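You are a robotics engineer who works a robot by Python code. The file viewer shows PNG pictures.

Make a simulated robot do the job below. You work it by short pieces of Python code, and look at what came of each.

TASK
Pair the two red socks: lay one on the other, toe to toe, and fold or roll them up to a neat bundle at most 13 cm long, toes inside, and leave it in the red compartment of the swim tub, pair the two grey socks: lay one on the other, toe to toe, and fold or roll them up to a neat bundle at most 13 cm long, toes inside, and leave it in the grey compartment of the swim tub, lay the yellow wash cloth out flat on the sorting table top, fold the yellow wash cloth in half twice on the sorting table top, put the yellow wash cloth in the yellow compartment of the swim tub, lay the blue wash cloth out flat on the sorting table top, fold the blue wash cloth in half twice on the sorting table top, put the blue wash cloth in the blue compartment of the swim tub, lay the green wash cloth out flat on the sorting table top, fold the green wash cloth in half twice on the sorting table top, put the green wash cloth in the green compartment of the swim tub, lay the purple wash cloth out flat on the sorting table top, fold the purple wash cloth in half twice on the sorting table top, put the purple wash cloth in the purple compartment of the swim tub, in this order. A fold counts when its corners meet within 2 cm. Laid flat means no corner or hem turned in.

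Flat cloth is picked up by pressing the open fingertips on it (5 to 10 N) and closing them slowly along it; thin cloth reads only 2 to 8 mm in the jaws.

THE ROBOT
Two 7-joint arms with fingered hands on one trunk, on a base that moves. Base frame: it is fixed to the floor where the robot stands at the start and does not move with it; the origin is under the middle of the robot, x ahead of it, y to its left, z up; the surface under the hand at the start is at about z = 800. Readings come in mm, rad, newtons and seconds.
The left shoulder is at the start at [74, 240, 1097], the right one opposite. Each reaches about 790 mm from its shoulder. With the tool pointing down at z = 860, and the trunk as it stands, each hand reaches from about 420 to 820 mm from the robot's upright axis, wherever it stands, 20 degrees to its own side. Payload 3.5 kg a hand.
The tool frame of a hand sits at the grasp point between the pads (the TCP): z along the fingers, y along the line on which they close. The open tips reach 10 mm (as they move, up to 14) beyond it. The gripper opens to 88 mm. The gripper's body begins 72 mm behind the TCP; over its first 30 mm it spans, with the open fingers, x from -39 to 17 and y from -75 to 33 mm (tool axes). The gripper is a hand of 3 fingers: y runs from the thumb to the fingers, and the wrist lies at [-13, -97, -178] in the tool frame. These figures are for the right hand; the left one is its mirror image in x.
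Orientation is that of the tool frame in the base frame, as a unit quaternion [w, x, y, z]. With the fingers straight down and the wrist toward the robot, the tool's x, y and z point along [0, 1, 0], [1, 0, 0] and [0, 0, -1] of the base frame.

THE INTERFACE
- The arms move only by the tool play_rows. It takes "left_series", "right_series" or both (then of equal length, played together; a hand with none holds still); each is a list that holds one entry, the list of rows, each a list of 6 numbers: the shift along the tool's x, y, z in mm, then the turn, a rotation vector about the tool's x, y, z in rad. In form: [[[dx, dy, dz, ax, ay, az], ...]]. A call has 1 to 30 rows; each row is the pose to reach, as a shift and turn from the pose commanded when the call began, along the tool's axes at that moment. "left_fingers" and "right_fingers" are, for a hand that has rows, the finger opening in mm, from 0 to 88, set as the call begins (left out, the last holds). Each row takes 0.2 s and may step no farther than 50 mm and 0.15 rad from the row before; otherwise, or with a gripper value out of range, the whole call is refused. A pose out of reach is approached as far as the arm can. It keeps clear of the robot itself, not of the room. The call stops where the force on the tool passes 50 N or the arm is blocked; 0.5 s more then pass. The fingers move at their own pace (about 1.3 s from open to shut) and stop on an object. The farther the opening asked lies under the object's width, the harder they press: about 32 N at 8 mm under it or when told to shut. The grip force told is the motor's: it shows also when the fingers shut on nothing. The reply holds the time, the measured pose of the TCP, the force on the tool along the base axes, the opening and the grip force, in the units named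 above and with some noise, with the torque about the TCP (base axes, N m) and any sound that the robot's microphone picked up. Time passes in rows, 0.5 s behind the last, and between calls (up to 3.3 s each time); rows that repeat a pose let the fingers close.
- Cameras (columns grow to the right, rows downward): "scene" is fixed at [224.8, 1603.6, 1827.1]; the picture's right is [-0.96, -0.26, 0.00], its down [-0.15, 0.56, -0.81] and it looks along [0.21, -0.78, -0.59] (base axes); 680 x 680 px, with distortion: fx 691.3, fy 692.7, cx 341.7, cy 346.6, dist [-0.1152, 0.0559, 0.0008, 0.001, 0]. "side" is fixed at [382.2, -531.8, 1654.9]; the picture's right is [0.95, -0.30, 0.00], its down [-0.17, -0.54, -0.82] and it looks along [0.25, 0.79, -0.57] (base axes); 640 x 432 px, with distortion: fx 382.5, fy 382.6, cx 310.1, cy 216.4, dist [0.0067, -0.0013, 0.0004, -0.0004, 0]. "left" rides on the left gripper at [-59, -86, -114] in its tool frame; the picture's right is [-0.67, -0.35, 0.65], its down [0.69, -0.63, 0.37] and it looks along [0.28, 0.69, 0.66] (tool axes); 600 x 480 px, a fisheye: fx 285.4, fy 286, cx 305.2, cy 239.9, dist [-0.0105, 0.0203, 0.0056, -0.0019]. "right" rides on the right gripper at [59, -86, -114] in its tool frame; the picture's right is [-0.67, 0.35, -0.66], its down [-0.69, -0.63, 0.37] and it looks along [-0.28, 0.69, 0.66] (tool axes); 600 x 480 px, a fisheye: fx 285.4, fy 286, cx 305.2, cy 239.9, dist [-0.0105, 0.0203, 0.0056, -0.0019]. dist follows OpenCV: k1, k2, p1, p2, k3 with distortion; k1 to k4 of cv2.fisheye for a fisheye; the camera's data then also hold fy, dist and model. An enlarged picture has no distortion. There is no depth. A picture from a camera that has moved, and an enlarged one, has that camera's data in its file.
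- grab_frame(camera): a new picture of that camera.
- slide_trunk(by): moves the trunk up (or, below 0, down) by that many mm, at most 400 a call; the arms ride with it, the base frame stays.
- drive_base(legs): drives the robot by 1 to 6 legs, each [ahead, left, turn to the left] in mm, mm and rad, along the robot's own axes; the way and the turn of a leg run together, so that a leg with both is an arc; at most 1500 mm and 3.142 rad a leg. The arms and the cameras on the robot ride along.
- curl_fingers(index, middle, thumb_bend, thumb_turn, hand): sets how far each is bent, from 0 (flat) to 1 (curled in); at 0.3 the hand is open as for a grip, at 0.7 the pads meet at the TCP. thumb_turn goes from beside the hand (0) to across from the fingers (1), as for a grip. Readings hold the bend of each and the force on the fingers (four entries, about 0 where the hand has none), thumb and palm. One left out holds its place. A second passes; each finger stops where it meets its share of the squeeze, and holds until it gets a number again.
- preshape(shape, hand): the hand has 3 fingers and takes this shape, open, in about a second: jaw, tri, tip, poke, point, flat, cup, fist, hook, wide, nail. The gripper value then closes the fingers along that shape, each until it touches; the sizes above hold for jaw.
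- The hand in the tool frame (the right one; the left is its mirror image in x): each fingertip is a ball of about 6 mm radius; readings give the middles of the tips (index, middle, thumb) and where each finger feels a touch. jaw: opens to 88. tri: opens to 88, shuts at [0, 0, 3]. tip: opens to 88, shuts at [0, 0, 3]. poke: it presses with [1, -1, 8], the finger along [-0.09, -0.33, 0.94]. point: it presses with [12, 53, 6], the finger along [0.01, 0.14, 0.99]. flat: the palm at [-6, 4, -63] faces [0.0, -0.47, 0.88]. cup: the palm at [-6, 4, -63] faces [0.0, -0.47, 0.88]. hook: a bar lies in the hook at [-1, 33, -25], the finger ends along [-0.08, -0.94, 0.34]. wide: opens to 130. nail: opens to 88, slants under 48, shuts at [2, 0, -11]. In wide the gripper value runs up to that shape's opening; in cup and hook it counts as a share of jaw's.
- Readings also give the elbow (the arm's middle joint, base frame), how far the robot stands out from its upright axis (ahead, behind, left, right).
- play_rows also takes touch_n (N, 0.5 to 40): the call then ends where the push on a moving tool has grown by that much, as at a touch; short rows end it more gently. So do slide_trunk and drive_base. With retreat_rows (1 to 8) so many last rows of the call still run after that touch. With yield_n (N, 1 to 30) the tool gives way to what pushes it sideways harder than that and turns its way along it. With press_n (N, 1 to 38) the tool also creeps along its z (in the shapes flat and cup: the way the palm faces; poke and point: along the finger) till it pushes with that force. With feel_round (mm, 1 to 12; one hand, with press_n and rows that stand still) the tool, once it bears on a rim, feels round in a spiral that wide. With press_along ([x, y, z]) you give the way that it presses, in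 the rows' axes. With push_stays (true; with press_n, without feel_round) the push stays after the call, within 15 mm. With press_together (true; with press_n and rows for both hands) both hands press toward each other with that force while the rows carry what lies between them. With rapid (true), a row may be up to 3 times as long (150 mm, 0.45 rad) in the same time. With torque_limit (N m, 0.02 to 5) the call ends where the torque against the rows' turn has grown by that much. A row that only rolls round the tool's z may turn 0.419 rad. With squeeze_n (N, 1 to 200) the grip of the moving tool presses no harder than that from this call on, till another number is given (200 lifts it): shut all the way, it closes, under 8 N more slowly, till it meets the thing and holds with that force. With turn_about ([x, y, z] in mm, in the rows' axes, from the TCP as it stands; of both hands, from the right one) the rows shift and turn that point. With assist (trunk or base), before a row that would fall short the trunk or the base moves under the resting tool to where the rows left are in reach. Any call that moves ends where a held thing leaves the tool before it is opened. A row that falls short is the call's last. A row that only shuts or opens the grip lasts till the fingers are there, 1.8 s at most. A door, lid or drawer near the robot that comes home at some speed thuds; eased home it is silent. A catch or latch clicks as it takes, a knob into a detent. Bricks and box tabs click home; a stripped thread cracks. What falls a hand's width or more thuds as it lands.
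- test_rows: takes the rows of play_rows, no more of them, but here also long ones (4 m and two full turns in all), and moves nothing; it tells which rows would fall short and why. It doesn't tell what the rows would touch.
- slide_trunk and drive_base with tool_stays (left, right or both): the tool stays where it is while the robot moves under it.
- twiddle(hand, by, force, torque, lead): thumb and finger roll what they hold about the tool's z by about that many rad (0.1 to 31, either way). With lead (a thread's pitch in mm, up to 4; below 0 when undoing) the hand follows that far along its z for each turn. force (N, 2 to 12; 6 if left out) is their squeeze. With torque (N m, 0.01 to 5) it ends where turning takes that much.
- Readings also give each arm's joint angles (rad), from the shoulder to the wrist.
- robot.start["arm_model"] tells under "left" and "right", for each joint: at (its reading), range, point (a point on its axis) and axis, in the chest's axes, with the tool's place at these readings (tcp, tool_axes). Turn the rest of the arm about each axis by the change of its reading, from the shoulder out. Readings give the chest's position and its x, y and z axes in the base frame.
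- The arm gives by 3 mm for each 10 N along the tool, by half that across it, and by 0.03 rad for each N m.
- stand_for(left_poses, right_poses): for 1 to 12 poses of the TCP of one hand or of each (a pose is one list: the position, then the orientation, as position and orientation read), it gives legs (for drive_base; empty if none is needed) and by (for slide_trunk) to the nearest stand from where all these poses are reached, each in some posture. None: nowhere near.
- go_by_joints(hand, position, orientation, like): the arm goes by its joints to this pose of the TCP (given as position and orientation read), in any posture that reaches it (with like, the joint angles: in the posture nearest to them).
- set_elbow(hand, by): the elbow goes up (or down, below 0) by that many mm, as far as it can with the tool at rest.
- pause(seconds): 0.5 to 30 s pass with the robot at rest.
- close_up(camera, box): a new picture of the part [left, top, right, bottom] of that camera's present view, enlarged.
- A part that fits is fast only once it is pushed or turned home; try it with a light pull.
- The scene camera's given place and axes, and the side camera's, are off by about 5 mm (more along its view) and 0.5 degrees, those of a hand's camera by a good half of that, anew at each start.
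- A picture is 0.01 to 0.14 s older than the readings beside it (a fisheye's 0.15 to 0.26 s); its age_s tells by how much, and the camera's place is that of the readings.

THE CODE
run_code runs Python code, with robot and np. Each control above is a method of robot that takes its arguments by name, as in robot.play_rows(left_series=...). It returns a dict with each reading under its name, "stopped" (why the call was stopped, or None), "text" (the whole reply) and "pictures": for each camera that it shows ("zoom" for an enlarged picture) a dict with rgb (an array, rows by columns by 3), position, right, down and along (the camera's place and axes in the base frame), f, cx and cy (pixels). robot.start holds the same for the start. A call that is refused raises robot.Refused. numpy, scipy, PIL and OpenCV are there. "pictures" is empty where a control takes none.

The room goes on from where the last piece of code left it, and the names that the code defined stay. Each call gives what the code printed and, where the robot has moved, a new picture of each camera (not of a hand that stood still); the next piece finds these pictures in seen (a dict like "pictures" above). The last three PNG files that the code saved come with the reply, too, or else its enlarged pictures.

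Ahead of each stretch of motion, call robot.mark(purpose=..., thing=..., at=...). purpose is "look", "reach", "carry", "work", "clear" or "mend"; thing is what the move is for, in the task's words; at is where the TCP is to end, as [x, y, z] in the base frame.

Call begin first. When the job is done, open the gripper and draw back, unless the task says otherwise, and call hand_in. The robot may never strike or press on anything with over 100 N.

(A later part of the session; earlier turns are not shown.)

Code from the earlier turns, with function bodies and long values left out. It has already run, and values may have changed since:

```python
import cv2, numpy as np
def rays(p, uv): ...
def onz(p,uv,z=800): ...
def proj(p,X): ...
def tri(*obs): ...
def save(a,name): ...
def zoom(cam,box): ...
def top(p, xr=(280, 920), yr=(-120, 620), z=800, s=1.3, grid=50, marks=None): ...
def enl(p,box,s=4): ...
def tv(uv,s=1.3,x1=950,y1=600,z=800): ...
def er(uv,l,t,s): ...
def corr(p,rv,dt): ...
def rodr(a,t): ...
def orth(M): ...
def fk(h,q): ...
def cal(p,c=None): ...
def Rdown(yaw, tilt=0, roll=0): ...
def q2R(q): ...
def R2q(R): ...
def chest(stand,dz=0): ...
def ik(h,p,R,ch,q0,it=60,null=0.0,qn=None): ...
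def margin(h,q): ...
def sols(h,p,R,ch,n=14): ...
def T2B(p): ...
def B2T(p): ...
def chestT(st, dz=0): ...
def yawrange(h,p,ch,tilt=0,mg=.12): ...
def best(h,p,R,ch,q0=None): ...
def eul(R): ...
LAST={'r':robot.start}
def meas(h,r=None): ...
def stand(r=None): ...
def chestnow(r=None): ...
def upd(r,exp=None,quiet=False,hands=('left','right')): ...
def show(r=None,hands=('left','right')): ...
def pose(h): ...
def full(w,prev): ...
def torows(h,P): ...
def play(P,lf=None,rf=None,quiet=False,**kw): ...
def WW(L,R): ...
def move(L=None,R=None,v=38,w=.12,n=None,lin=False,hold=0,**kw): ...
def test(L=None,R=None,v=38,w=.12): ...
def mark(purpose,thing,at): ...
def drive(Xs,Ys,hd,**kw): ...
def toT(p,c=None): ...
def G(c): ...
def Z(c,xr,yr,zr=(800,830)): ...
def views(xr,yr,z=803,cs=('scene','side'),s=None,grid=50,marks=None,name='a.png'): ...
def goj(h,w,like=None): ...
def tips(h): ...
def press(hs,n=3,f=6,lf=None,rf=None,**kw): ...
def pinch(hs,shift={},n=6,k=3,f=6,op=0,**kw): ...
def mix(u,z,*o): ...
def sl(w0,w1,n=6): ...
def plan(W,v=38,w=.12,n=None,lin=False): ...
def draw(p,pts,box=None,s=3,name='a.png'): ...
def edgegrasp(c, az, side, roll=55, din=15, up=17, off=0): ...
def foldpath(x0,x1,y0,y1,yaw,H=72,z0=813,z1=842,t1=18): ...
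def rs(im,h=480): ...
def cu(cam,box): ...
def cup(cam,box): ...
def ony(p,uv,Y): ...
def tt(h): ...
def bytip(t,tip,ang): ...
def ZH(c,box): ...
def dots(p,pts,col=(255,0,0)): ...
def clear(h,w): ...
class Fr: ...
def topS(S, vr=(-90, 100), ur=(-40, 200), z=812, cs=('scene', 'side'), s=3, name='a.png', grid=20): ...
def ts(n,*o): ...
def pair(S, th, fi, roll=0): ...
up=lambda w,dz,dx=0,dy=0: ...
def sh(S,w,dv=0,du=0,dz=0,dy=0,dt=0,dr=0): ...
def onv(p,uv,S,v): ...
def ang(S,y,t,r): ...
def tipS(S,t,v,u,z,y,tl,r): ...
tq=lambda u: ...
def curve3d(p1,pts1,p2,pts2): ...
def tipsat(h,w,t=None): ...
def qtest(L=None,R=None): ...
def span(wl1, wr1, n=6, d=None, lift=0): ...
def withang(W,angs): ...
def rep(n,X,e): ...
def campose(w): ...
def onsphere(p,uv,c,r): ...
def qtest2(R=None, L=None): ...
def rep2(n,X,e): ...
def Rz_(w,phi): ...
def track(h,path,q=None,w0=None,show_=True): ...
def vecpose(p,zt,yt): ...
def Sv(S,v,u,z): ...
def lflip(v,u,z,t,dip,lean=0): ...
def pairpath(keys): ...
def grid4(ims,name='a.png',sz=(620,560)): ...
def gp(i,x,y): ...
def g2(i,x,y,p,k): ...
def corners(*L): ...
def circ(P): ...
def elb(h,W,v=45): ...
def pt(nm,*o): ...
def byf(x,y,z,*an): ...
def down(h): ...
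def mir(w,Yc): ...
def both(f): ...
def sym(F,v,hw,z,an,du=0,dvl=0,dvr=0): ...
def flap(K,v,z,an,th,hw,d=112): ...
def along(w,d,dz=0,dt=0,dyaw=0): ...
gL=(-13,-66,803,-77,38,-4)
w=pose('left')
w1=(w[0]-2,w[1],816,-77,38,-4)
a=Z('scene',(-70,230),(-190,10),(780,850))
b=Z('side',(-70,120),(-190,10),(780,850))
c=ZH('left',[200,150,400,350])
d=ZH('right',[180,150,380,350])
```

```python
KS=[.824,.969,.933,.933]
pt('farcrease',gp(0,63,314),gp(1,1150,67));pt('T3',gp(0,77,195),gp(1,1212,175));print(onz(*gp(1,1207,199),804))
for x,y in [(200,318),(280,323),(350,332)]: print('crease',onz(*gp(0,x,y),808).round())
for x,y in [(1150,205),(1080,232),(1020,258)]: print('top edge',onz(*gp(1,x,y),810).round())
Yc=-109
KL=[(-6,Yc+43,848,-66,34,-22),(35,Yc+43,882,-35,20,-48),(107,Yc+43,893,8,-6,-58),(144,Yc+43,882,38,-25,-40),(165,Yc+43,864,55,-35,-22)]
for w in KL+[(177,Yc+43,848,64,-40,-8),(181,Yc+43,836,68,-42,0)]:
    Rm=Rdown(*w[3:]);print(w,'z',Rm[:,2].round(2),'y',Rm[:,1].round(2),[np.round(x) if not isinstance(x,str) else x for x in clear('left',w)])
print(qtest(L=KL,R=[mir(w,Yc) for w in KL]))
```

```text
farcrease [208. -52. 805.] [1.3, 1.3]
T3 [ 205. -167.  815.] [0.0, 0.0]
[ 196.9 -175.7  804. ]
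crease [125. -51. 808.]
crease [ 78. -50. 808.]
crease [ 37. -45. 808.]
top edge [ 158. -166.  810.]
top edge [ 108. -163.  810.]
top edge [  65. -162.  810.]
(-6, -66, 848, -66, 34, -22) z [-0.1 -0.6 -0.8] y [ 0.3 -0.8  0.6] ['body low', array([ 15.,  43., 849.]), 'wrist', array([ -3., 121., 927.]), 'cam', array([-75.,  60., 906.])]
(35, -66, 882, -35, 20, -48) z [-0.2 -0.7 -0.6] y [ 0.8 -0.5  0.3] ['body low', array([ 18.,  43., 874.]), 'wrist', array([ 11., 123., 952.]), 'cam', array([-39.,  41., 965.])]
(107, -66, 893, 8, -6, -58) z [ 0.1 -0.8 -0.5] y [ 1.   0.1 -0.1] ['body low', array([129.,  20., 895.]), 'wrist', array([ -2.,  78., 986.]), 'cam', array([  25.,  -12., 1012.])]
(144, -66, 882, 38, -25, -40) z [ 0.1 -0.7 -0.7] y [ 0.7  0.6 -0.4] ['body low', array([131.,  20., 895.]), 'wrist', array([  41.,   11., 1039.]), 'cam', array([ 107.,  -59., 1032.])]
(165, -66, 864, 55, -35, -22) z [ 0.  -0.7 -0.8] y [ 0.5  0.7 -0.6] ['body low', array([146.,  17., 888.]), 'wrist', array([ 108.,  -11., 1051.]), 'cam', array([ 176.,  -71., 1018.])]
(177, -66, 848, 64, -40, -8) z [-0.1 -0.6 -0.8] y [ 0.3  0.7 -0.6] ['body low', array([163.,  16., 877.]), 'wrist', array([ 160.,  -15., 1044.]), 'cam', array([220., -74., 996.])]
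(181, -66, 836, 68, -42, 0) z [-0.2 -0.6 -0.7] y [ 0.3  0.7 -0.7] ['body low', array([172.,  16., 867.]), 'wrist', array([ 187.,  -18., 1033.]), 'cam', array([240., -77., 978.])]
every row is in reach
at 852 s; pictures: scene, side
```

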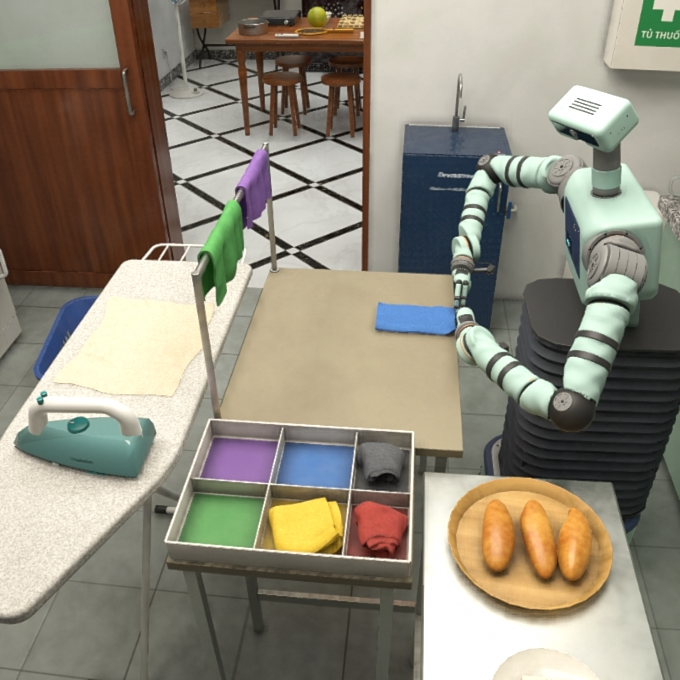

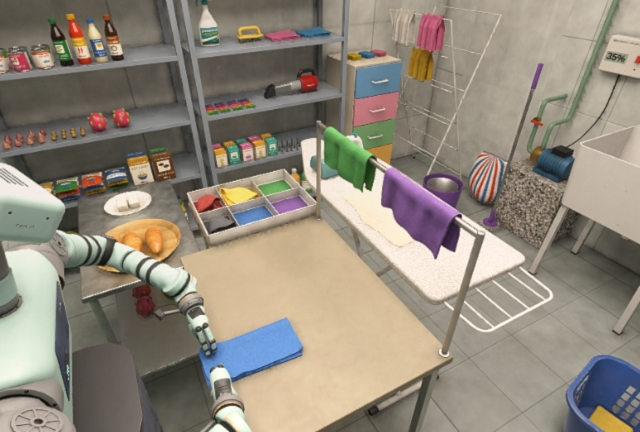

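```python
mark('work','blue wash cloth',KL[-1])
r=move(L=KL,R=[mir(w,Yc) for w in KL],v=22,w=.11)
a=Z('scene',(50,240),(-200,-20),(790,880));b=Z('side',(50,240),(-200,-20),(790,880));c=G('left');d=G('right');KS=[.824,.969,1.033,1.033]
grid4([a,b,c,d])
```

```text
t 859.0 stopped: None
  L [166.6 -66.4 865.2] [ 55.3 -34.9 -21.9] F [ 0.1 -1.2  1. ] open 0.0 grip 31.8 q [ 0.9  0.4 -0.5  1.7  1.5 -2.3  2.9]
  R [ 163.9 -154.4  866.3] [-54.7 -35.   22. ] F [0.  1.9 0.2] open 0.0 grip 32.0 q [ 1.   0.5 -0.6  1.8  1.5 -2.2  2.9]
  > left joints allow a turn about the tool's z of: [5.934, 0.0] | right joints allow a turn about the tool's z of: [0.0, -1.745]
k 0.824 (680, 680, 3)
k 0.969 (435, 640, 3)
k 1.033 (480, 600, 3)
k 1.033 (480, 600, 3)
at 859 s; pictures: scene, right, left, side, a.png
```

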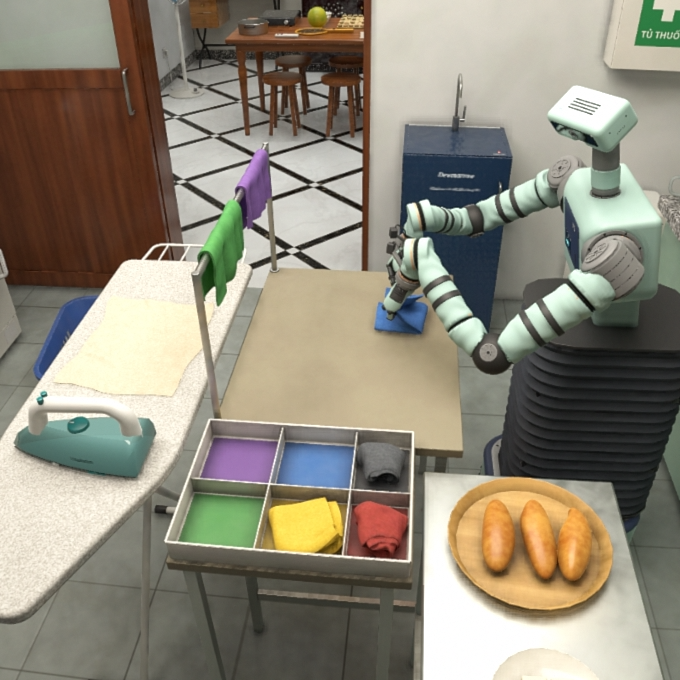

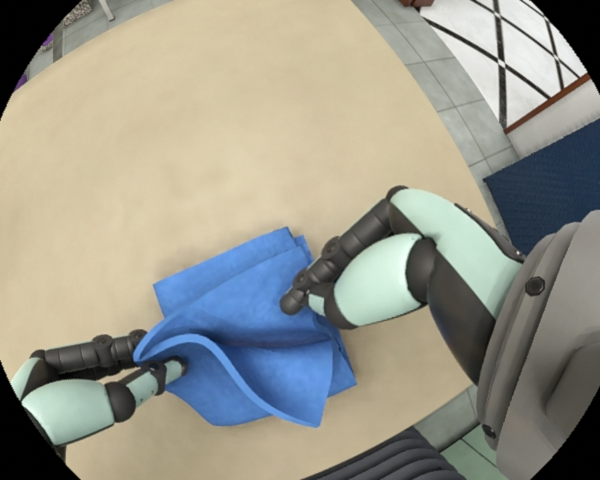

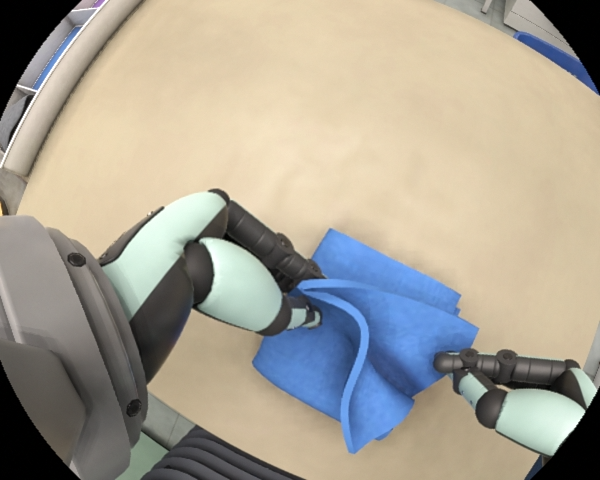

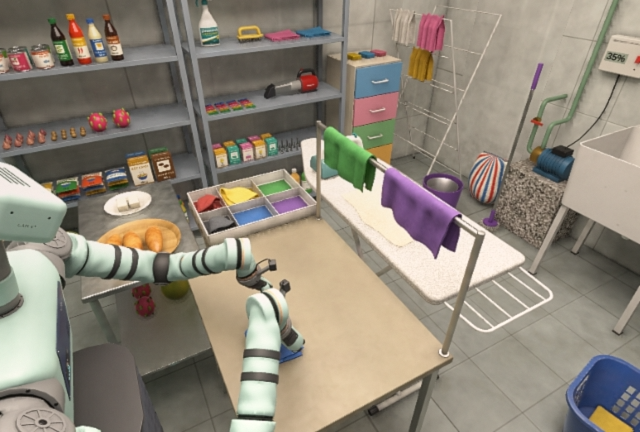

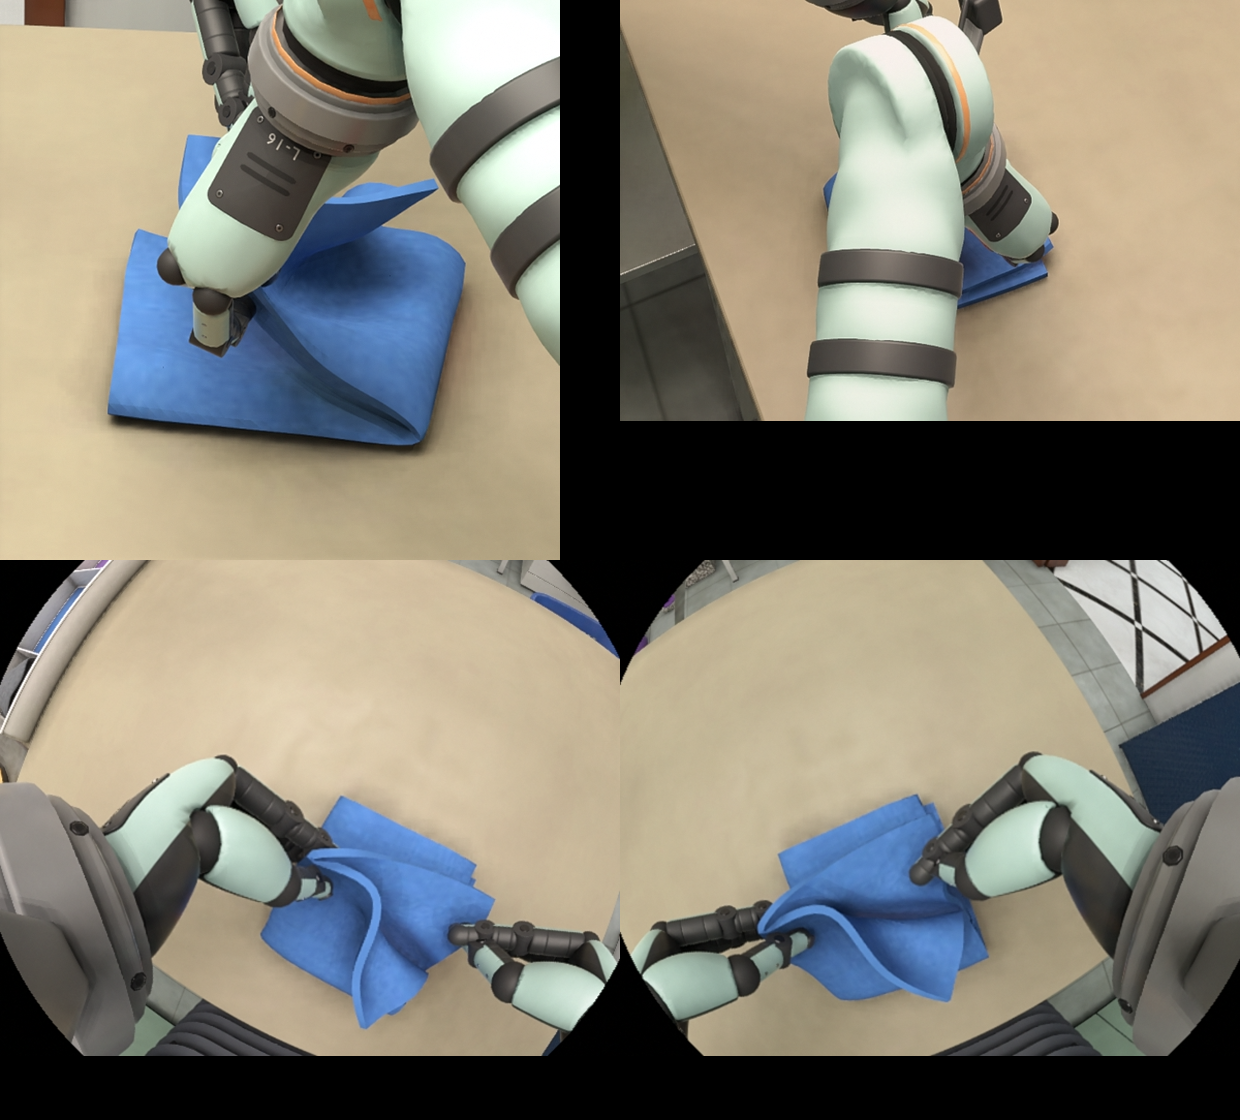

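```python
pt('T1',gp(2,365,1027),gp(3,950,1000),gp(0,436,182));pt('T2',gp(2,493,900),gp(0,189,136));pt('T3',gp(2,476,864),gp(3,918,795),gp(0,137,230));pt('far crease',gp(2,343,797),gp(3,779,856),gp(0,108,412))
print(tips('right').round(),tips('left').round())
c=ZH('left',[230,200,500,470]);d=ZH('right',[120,190,390,460]);KS=[.824,.969,.933,.933]
grid4([a,b,c,d])
```

```text
T1 [  88. -130.  868.] [2.3, 1.6, 1.0]
T2 [ 186. -161.  866.] [0.1, 0.1]
T3 [ 206. -168.  814.] [2.9, 2.1, 1.2]
far crease [210. -53. 805.] [0.9, 1.1, 0.2]
[[ 161. -147.  876.]
 [ 158. -158.  858.]
 [ 162. -158.  866.]] [[171. -69. 864.]
 [161. -61. 853.]
 [155. -70. 865.]]
k 0.824 (680, 680, 3)
k 0.969 (435, 640, 3)
k 0.933 (600, 600, 3)
k 0.933 (600, 600, 3)
at 859 s; pictures: a.png
```

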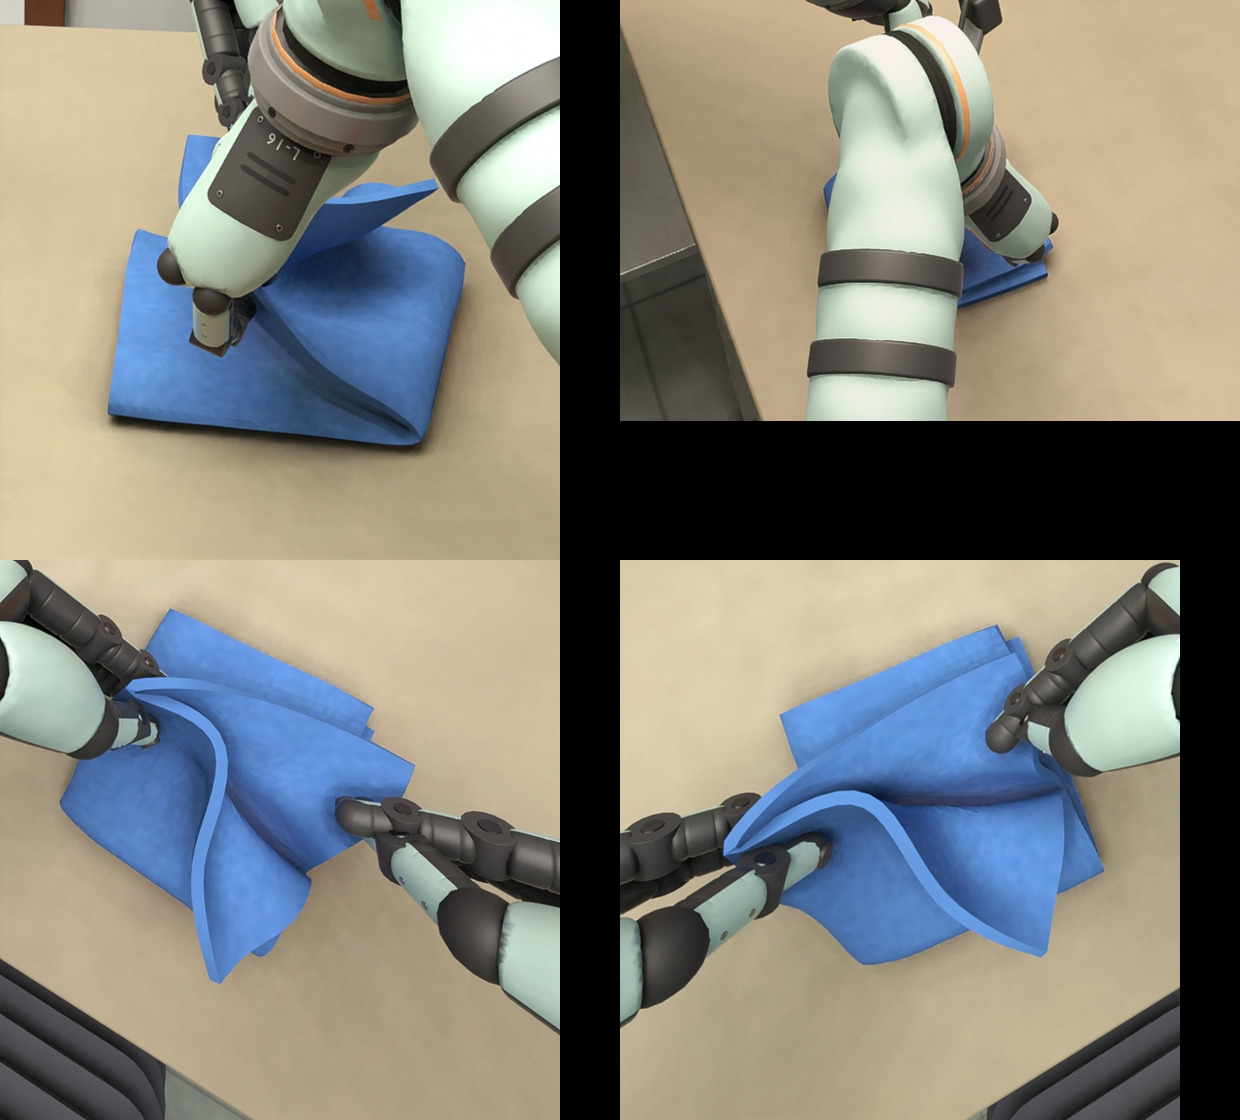

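```python
KL2=[(178,-66,849,64,-40,-8),(184,-66,836,68,-42,0)];KR2=[(176,-157,849,-64,-40,8),(181,-159,836,-68,-42,0)]
print(qtest(L=KL2,R=KR2))
mark('work','blue wash cloth',KL2[-1])
r=move(L=KL2,R=KR2,v=12,w=.09)
print(tips('right').round(),tips('left').round())
a=Z('scene',(50,240),(-200,-20),(790,880));b=Z('side',(50,240),(-200,-20),(790,880));c=ZH('left',[230,200,500,470]);d=ZH('right',[120,190,390,460])
grid4([a,b,c,d])
```

```text
every row is in reach
t 860.9 stopped: None
  L [182.7 -67.3 833.9] [ 68.  -41.8  -0.1] F [-0.4 -1.4  0.3] open 0.0 grip 32.5 q [ 1.1  0.3 -0.5  1.3  1.7 -2.4  2.9]
  R [ 180.4 -157.2  834.2] [-67.7 -42.1   0.2] F [ 0.4  2.3 -0.7] open 0.0 grip 31.8 q [ 1.1  0.4 -0.6  1.3  1.8 -2.3  2.8]
  > left joints allow a turn about the tool's z of: [2.967, -0.175] | right joints allow a turn about the tool's z of: [0.175, -3.142]
[[ 181. -149.  844.]
 [ 172. -161.  828.]
 [ 178. -160.  834.]] [[187. -71. 832.]
 [174. -61. 824.]
 [171. -70. 838.]]
k 0.824 (680, 680, 3)
k 0.969 (435, 640, 3)
k 0.933 (600, 600, 3)
k 0.933 (600, 600, 3)
at 861 s; pictures: scene, right, left, side, a.png
```

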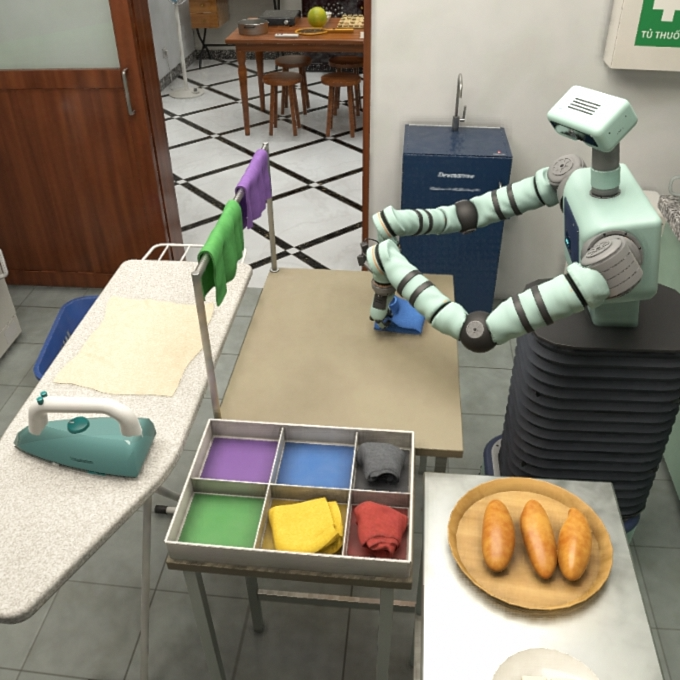

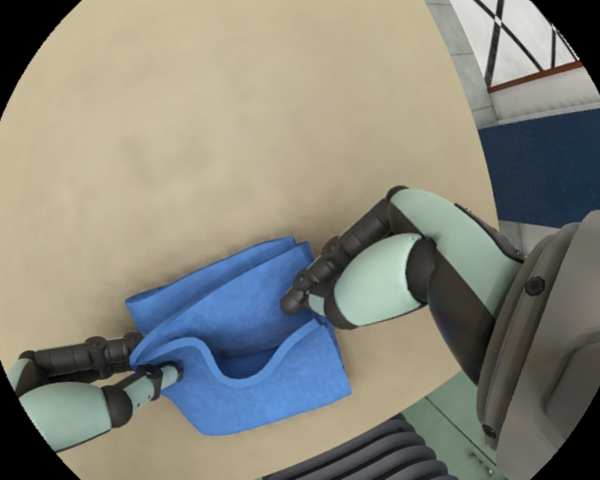

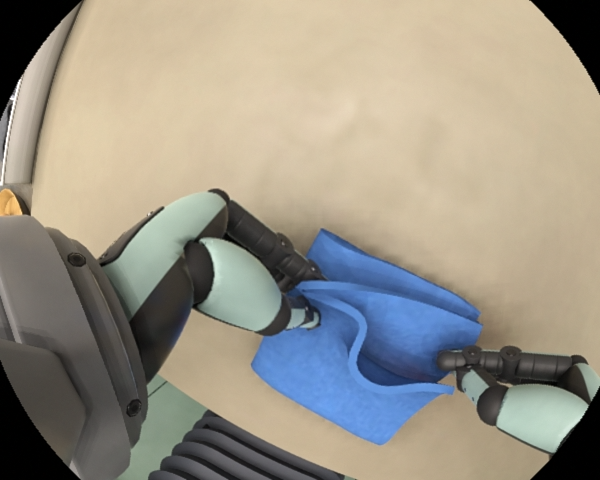

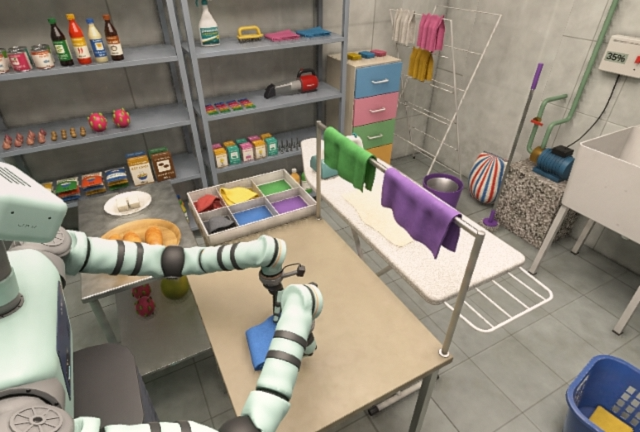

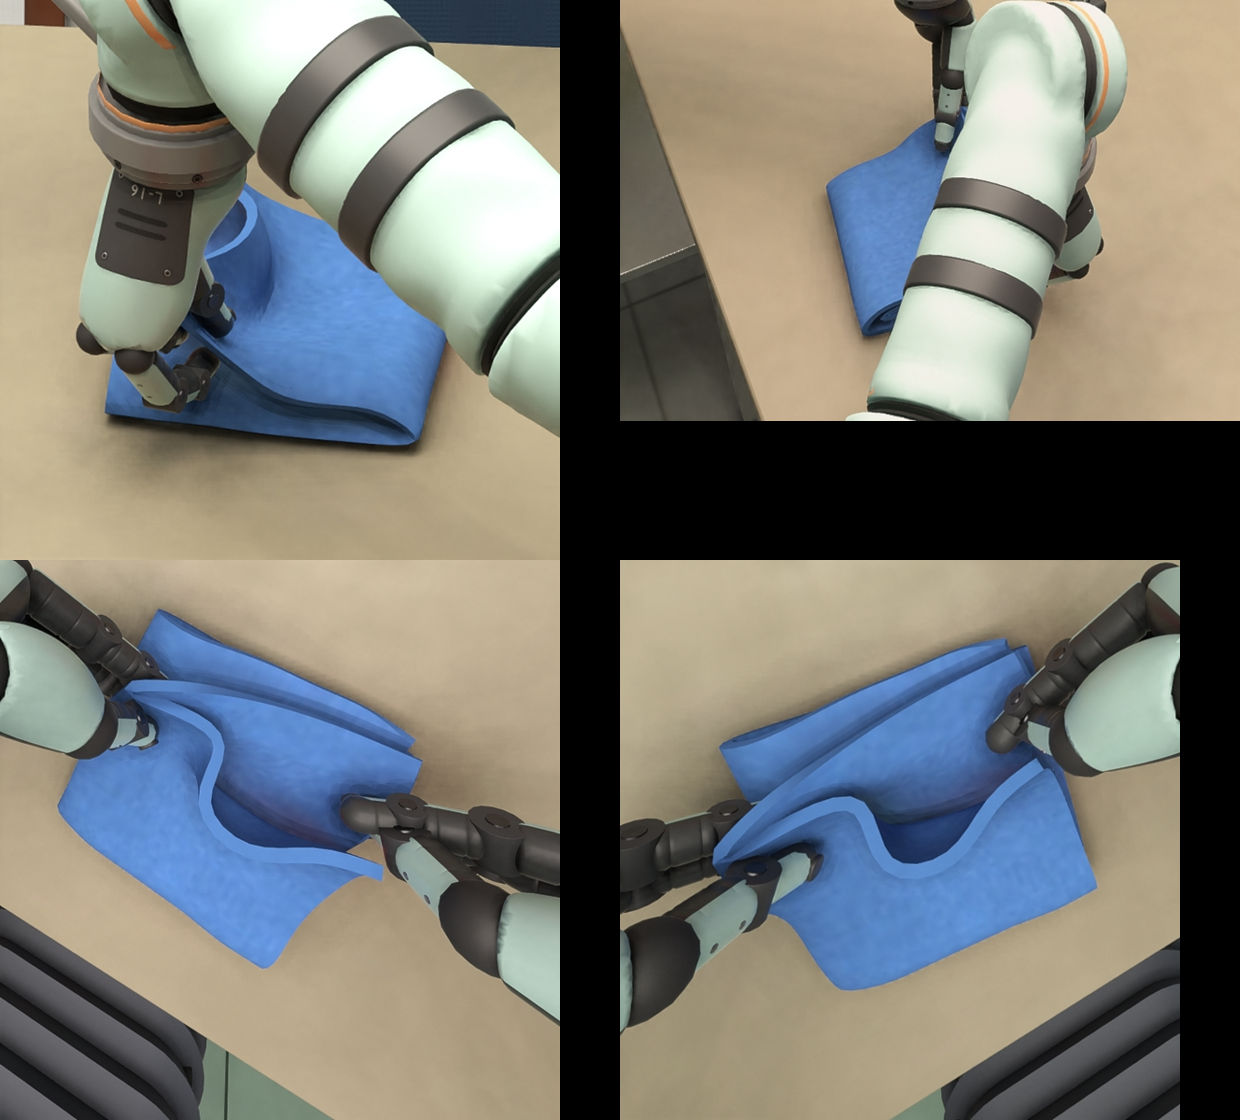

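```python
pt('T1',gp(2,382,872),gp(3,1040,762));pt('T2',gp(2,421,762),gp(3,1020,648));pt('T3',gp(2,414,742),gp(3,1005,640));pt('far crease',gp(2,160,609),gp(3,720,746),gp(0,105,410));pt('flap crease',gp(2,125,686),gp(3,716,865))
pt('fold R',gp(2,265,968),gp(3,1096,887));pt('fold L',gp(2,59,805),gp(3,845,989))
print(tt('right'),LAST['r'].get('right_finger bends'),[k for k in LAST['r'] if k.startswith('right')])
print(Rdown(*pose('right')[3:]).round(2))
```

```text
T1 [ 171. -160.  851.] [1.2, 1.2]
T2 [ 200. -174.  811.] [0.9, 0.9]
T3 [ 205. -170.  808.] [1.1, 1.1]
far crease [212. -54. 805.] [1.8, 1.8, 0.2]
flap crease [186. -57. 844.] [2.2, 2.2]
fold R [  79. -165.  816.] [1.3, 1.3]
fold L [ 85. -42. 800.] [2.8, 2.8]
[[  3.2 -12.2  -2.8]
 [ -9.1   4.5   3.8]
 [ -3.5   1.4  -1.5]] None ['right_position', 'right_orientation', 'right_ft_force', 'right_moment', 'right_opening', 'right_finger_force', 'right_shape', 'right_bend', 'right_finger forces', 'right_fingertips', 'right_joint angles', 'right_elbow', "right joints allow a turn about the tool's z of"]
[[ 0.9  0.3 -0.2]
 [ 0.4 -0.7  0.6]
 [-0.  -0.7 -0.7]]
at 861 s; pictures: none, as the robot has not moved
```

```python
print(LAST['r']['right_bend'],LAST['r']['left_bend'])
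w=pose('right');w1=up(w,2,2,-22);w2=(w[0]+4,w[1]-55,w[2]+14,-66,-36,0)
print(qtest(R=[w1,w2]))
mark('clear','blue wash cloth',w2)
r=robot.curl_fingers(thumb_bend=.58,hand='right');upd(r,None,True,('right',)) if False else None
print(r['text'][:900])
```

```text
[0.76, 0.7, 0.76, 1.0] [0.71, 0.66, 0.7, 1.0]
every row is in reach
time_s: 861.9
left_position: [504.9, 157.1, 834.0]
left_orientation: [-0.038, 0.102, 0.929, -0.355]
left_ft_force: [0.7, -0.2, -0.7]
left_mean force: [0.15, -0.58, 0.02]
left_moment: [-0.01, 0.01, 0.0]
left_opening: 0.0
left_finger_force: 31.9
left_shape: jaw
left_bend: [0.71, 0.66, 0.7, 1.0]
left_finger forces: [0.0, 0.0, 0.1, 0.0, 0.0, 0.0]
left_fingertips: [[-5.4, 0.1, 3.1], [10.6, 8.2, 5.9], [10.1, -7.8, 1.8]]
left_joint angles: [1.11, 0.298, -0.51, 1.288, 1.73, -2.417, 2.868]
left_elbow: [253.4, 334.9, 958.1]
right_position: [517.7, 67.4, 834.2]
right_orientation: [-0.346, 0.898, 0.256, -0.097]
right_ft_force: [-1.0, 0.5, -0.1]
right_mean force: [0.03, 0.9, -0.02]
right_moment: [0.04, -0.02, -0.03]
right_opening: 0.0
right_finger_force: 0.0
right_shape: fingers
right_bend: [0.78, 0.72, 0.64, 1.0]
right_finger forces: [0.0, 0.0, 0.0, 0.0, 0.0, 0.1]
right_fingertips: [[2.6, -16.5, -6.
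at 862 s; pictures: scene, side
```

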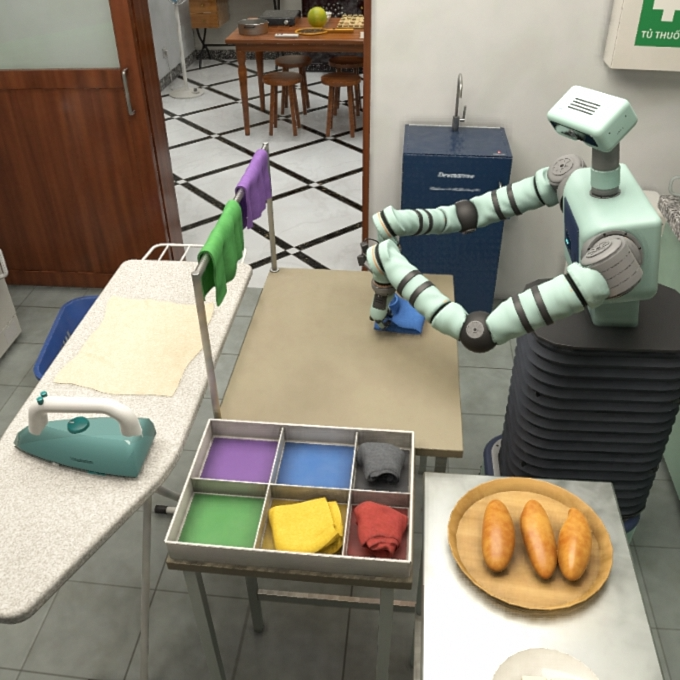

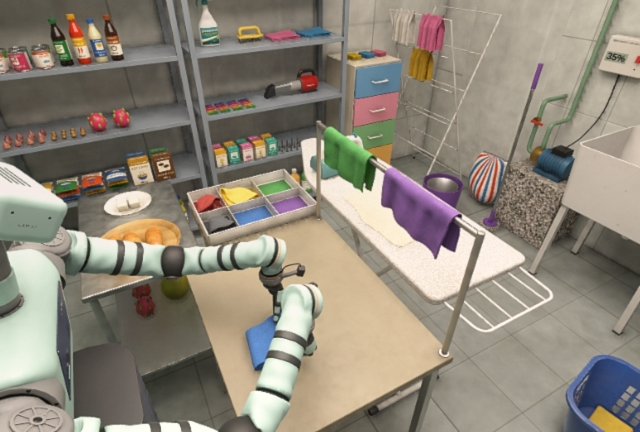

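```python
LAST['r']=r;print(tt('right'),tips('right').round())
r=move(R=[w1,w2],v=12)
a=Z('scene',(50,240),(-200,-20),(790,880));b=Z('side',(50,240),(-200,-20),(790,880));c=ZH('left',[230,200,500,470]);d=ZH('right',[60,190,330,460])
grid4([a,b,c,d])
```

```text
[[  2.6 -16.5  -6.2]
 [ -9.1  -0.6   3. ]
 [ -4.1  -4.   -2.2]] [[ 180. -149.  850.]
 [ 171. -159.  832.]
 [ 176. -158.  839.]]
t 863.6 stopped: stopped in row 7 (right hand): the held thing left the tool; the commanded pose is now the measured one
  R [ 183.3 -197.7  840.9] [-66.7 -39.3   0.3] F [-0.1 -0.3  0.3] open 0.0 grip 0.1 q [ 1.1  0.5 -0.6  1.4  1.8 -2.3  2.8]
  > right joints allow a turn about the tool's z of: [0.175, -3.142] | stopped in row 7 (right hand): the held thing left the tool; the commanded pose is now the measured one
k 0.824 (680, 680, 3)
k 0.969 (435, 640, 3)
k 0.933 (600, 600, 3)
k 0.933 (600, 600, 3)
at 864 s; pictures: scene, right, side, a.png
```

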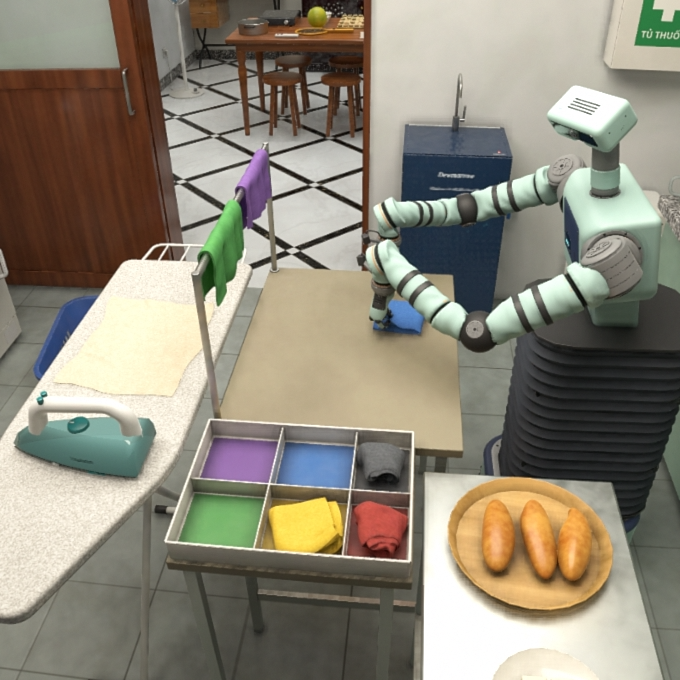

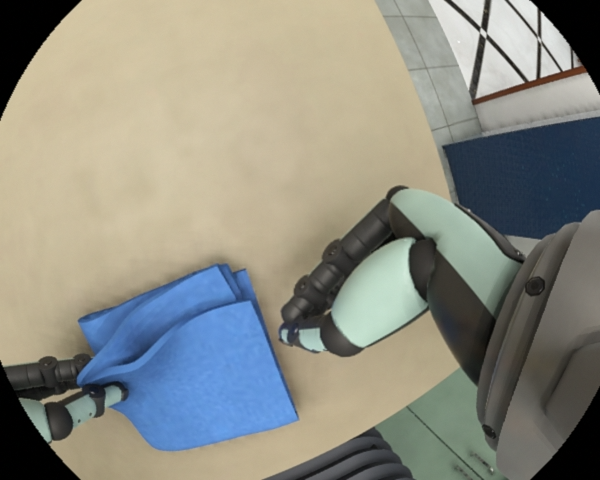

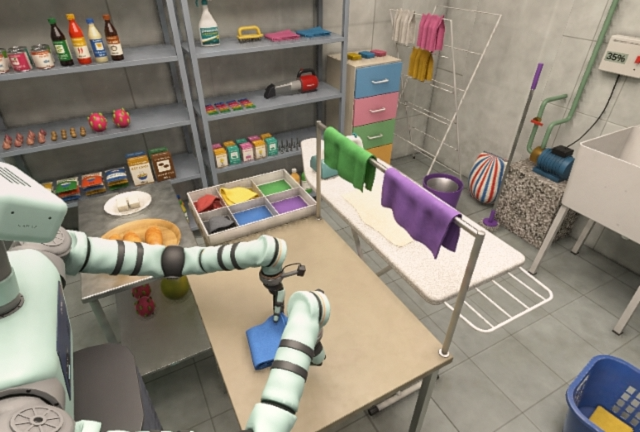

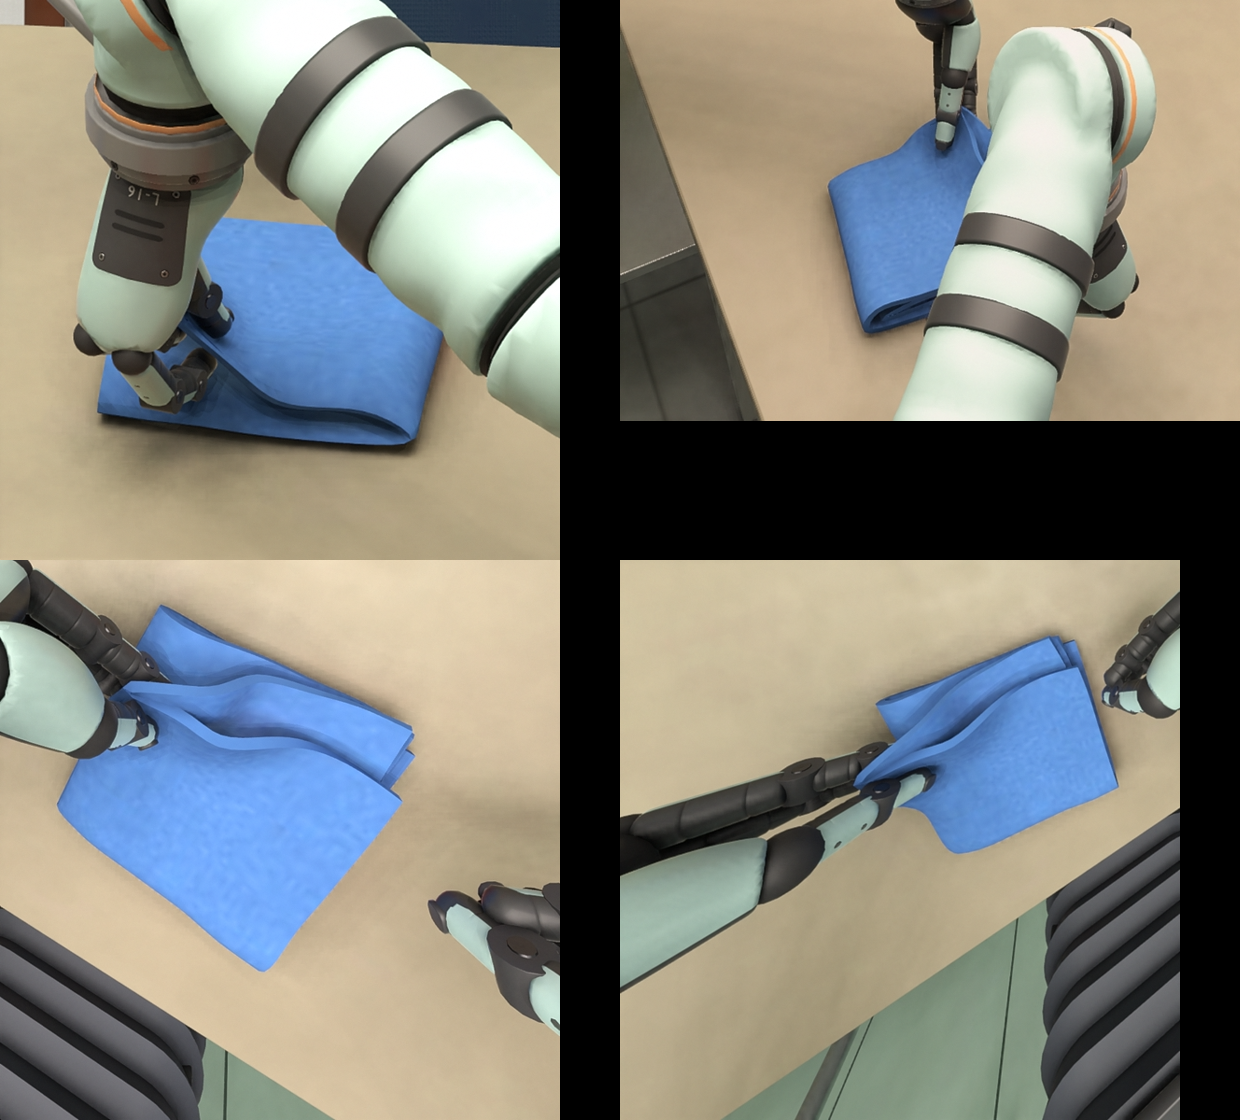

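```python
c=ZH('left',[400,260,500,360]);d=ZH('right',[190,240,290,340])
grid4([a,b,c,d])
```

```text
k 0.824 (680, 680, 3)
k 0.969 (435, 640, 3)
k 0.933 (600, 600, 3)
k 0.933 (600, 600, 3)
at 864 s; pictures: a.png
```

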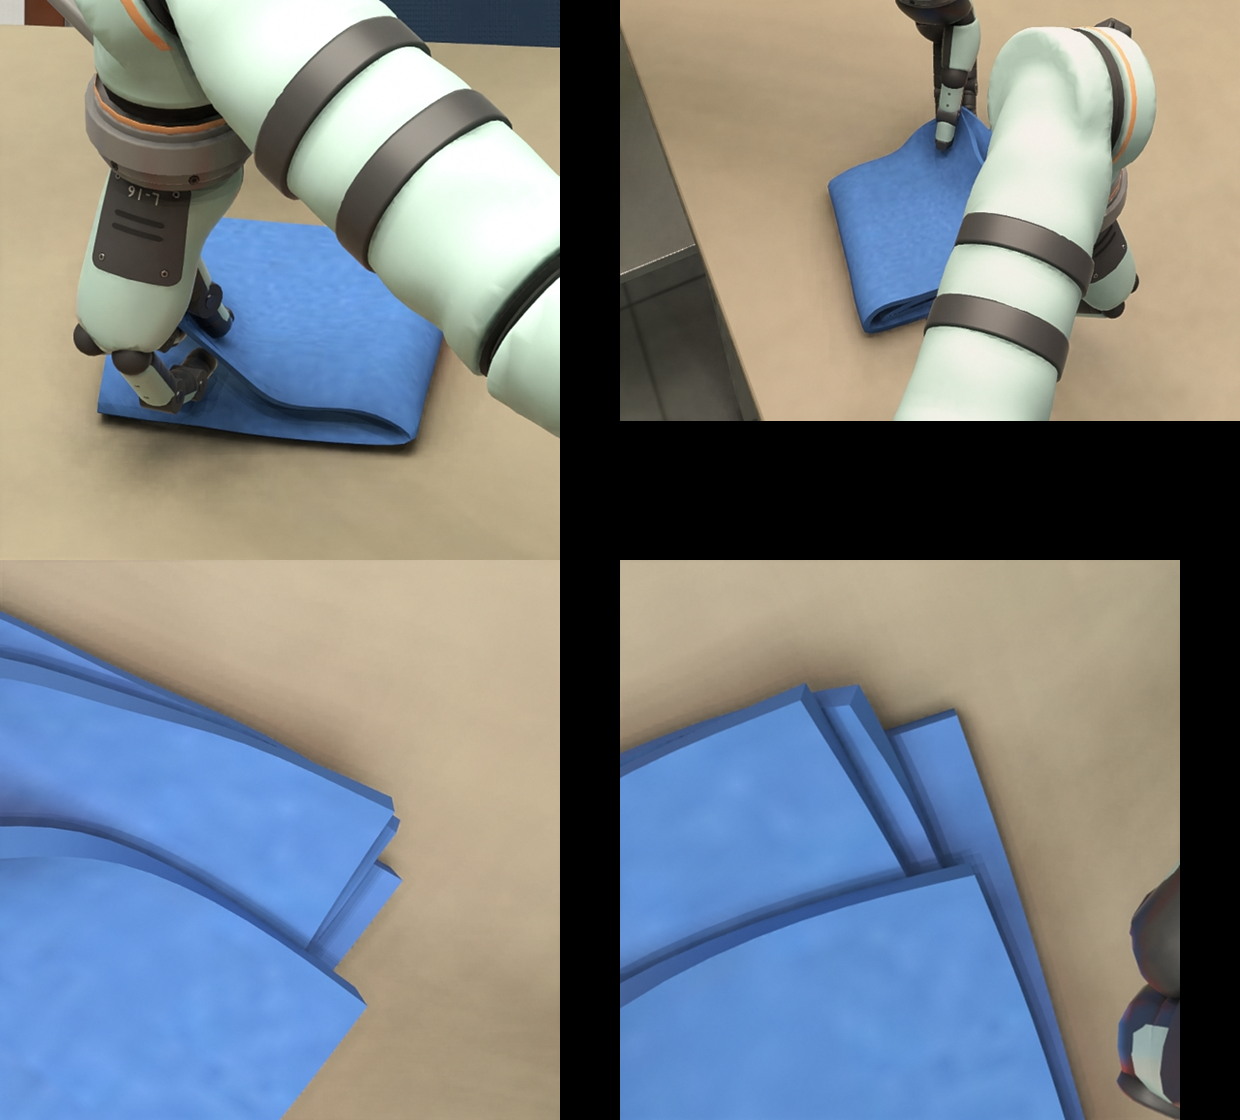

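```python
P=corners([gp(2,366,1003),gp(3,976,872)],[gp(2,393,805),gp(3,804,692)],[gp(2,398,822),gp(3,854,695)],[gp(2,401,880),gp(3,955,712)])
```

```text
T1 [ 183.6 -172.9  817.1] [2.1, 2.1]
T2 [ 211.1 -163.5  813.9] [2.2, 2.2]
T3 [ 207.8 -168.1  808.8] [2.5, 2.5]
T4 [ 198.1 -177.9  799.5] [1.9, 1.9]
{'12': (29, 29), '13': (26, 25), '14': (23, 15), '23': (8, 6), '24': (24, 19), '34': (17, 14)}
at 864 s; pictures: none, as the robot has not moved
```

```python
a=Z('scene',(70,150),(-80,-35),(795,830));b=Z('side',(70,130),(-185,-150),(795,830));c=ZH('left',[230,300,450,470]);d=ZH('right',[200,300,340,440])
grid4([a,b,c,d])
```

```text
k 0.824 (680, 680, 3)
k 0.969 (435, 640, 3)
k 0.933 (600, 600, 3)
k 0.933 (600, 600, 3)
at 864 s; pictures: a.png
```

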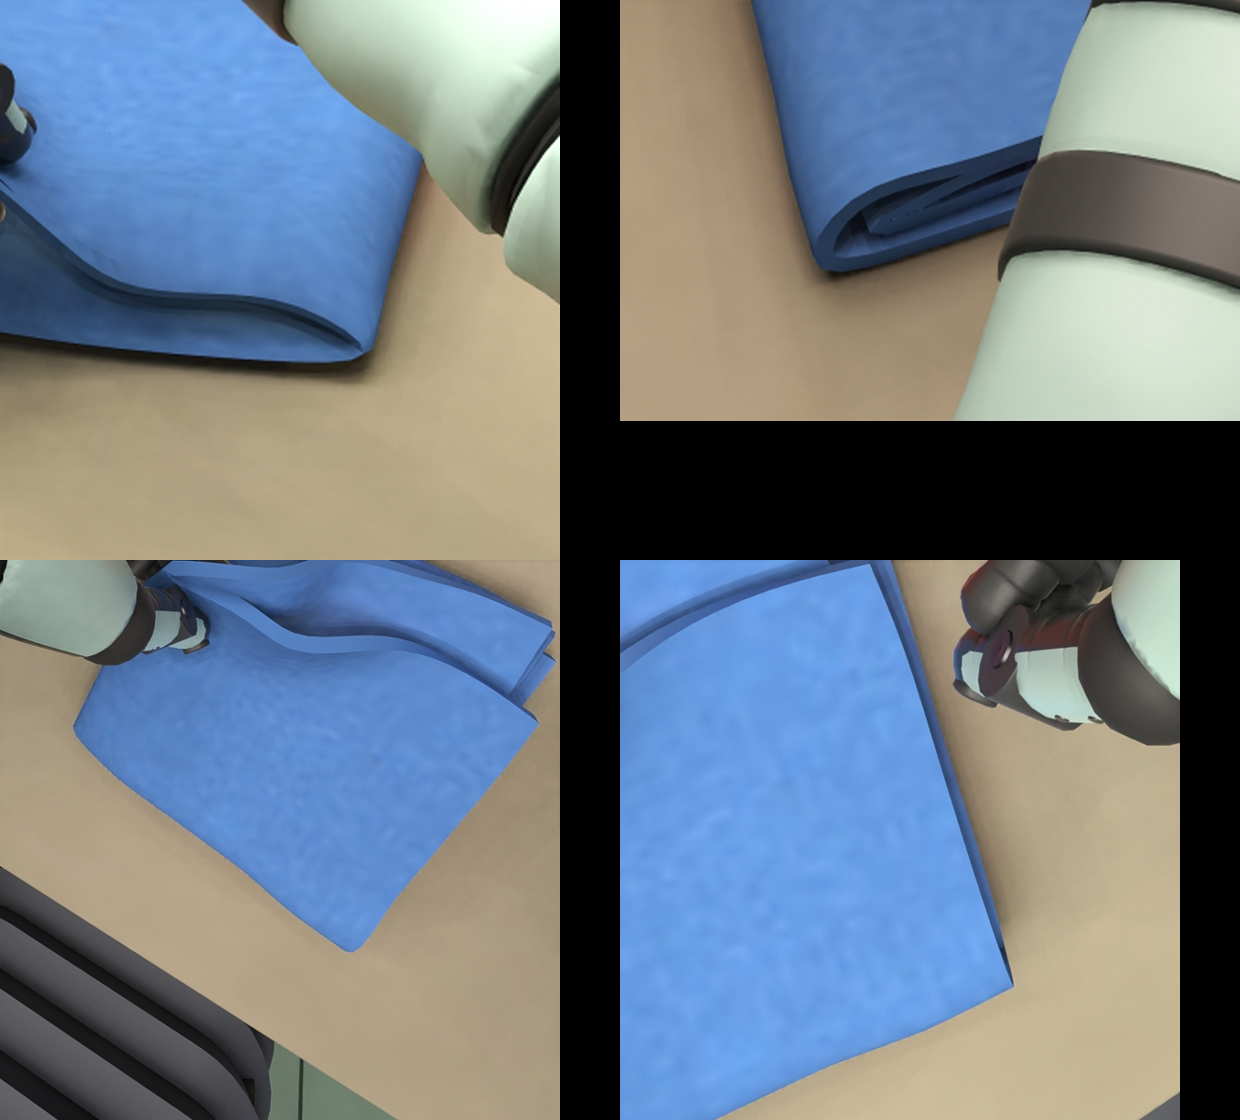

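```python
w=pose('left');w0=up(w,3,1,0);w1=up(w,6,3,24);w2=(w[0]+5,w[1]+55,w[2]+18,66,-38,0)
print(qtest(L=[w0,w1,w2]))
mark('clear','blue wash cloth',w2)
Pp=np.r_[[np.array(up(w,1.5)),np.array(w0)],plan({'left':[w0,w1,w2]},v=12)['left'][1:]]
r=play({'left':Pp},lf=22)
a=Z('scene',(50,240),(-200,-20),(790,850));b=Z('side',(50,240),(-200,-20),(790,850));c=ZH('left',[300,220,520,440]);d=ZH('right',[60,230,300,470])
grid4([a,b,c,d])
```

```text
every row is in reach
t 865.6 stopped: None
  L [188.8 -11.5 853.2] [ 66.3 -38.1   0.1] F [ 0.7 -0.6  0.4] open 23.7 grip 0.0 q [ 1.2  0.5 -0.7  1.4  1.9 -2.4  2.8]
  > left joints allow a turn about the tool's z of: [2.967, -0.698]
k 0.824 (680, 680, 3)
k 0.969 (435, 640, 3)
k 0.933 (600, 600, 3)
k 0.933 (600, 600, 3)
at 866 s; pictures: scene, left, side, a.png
```

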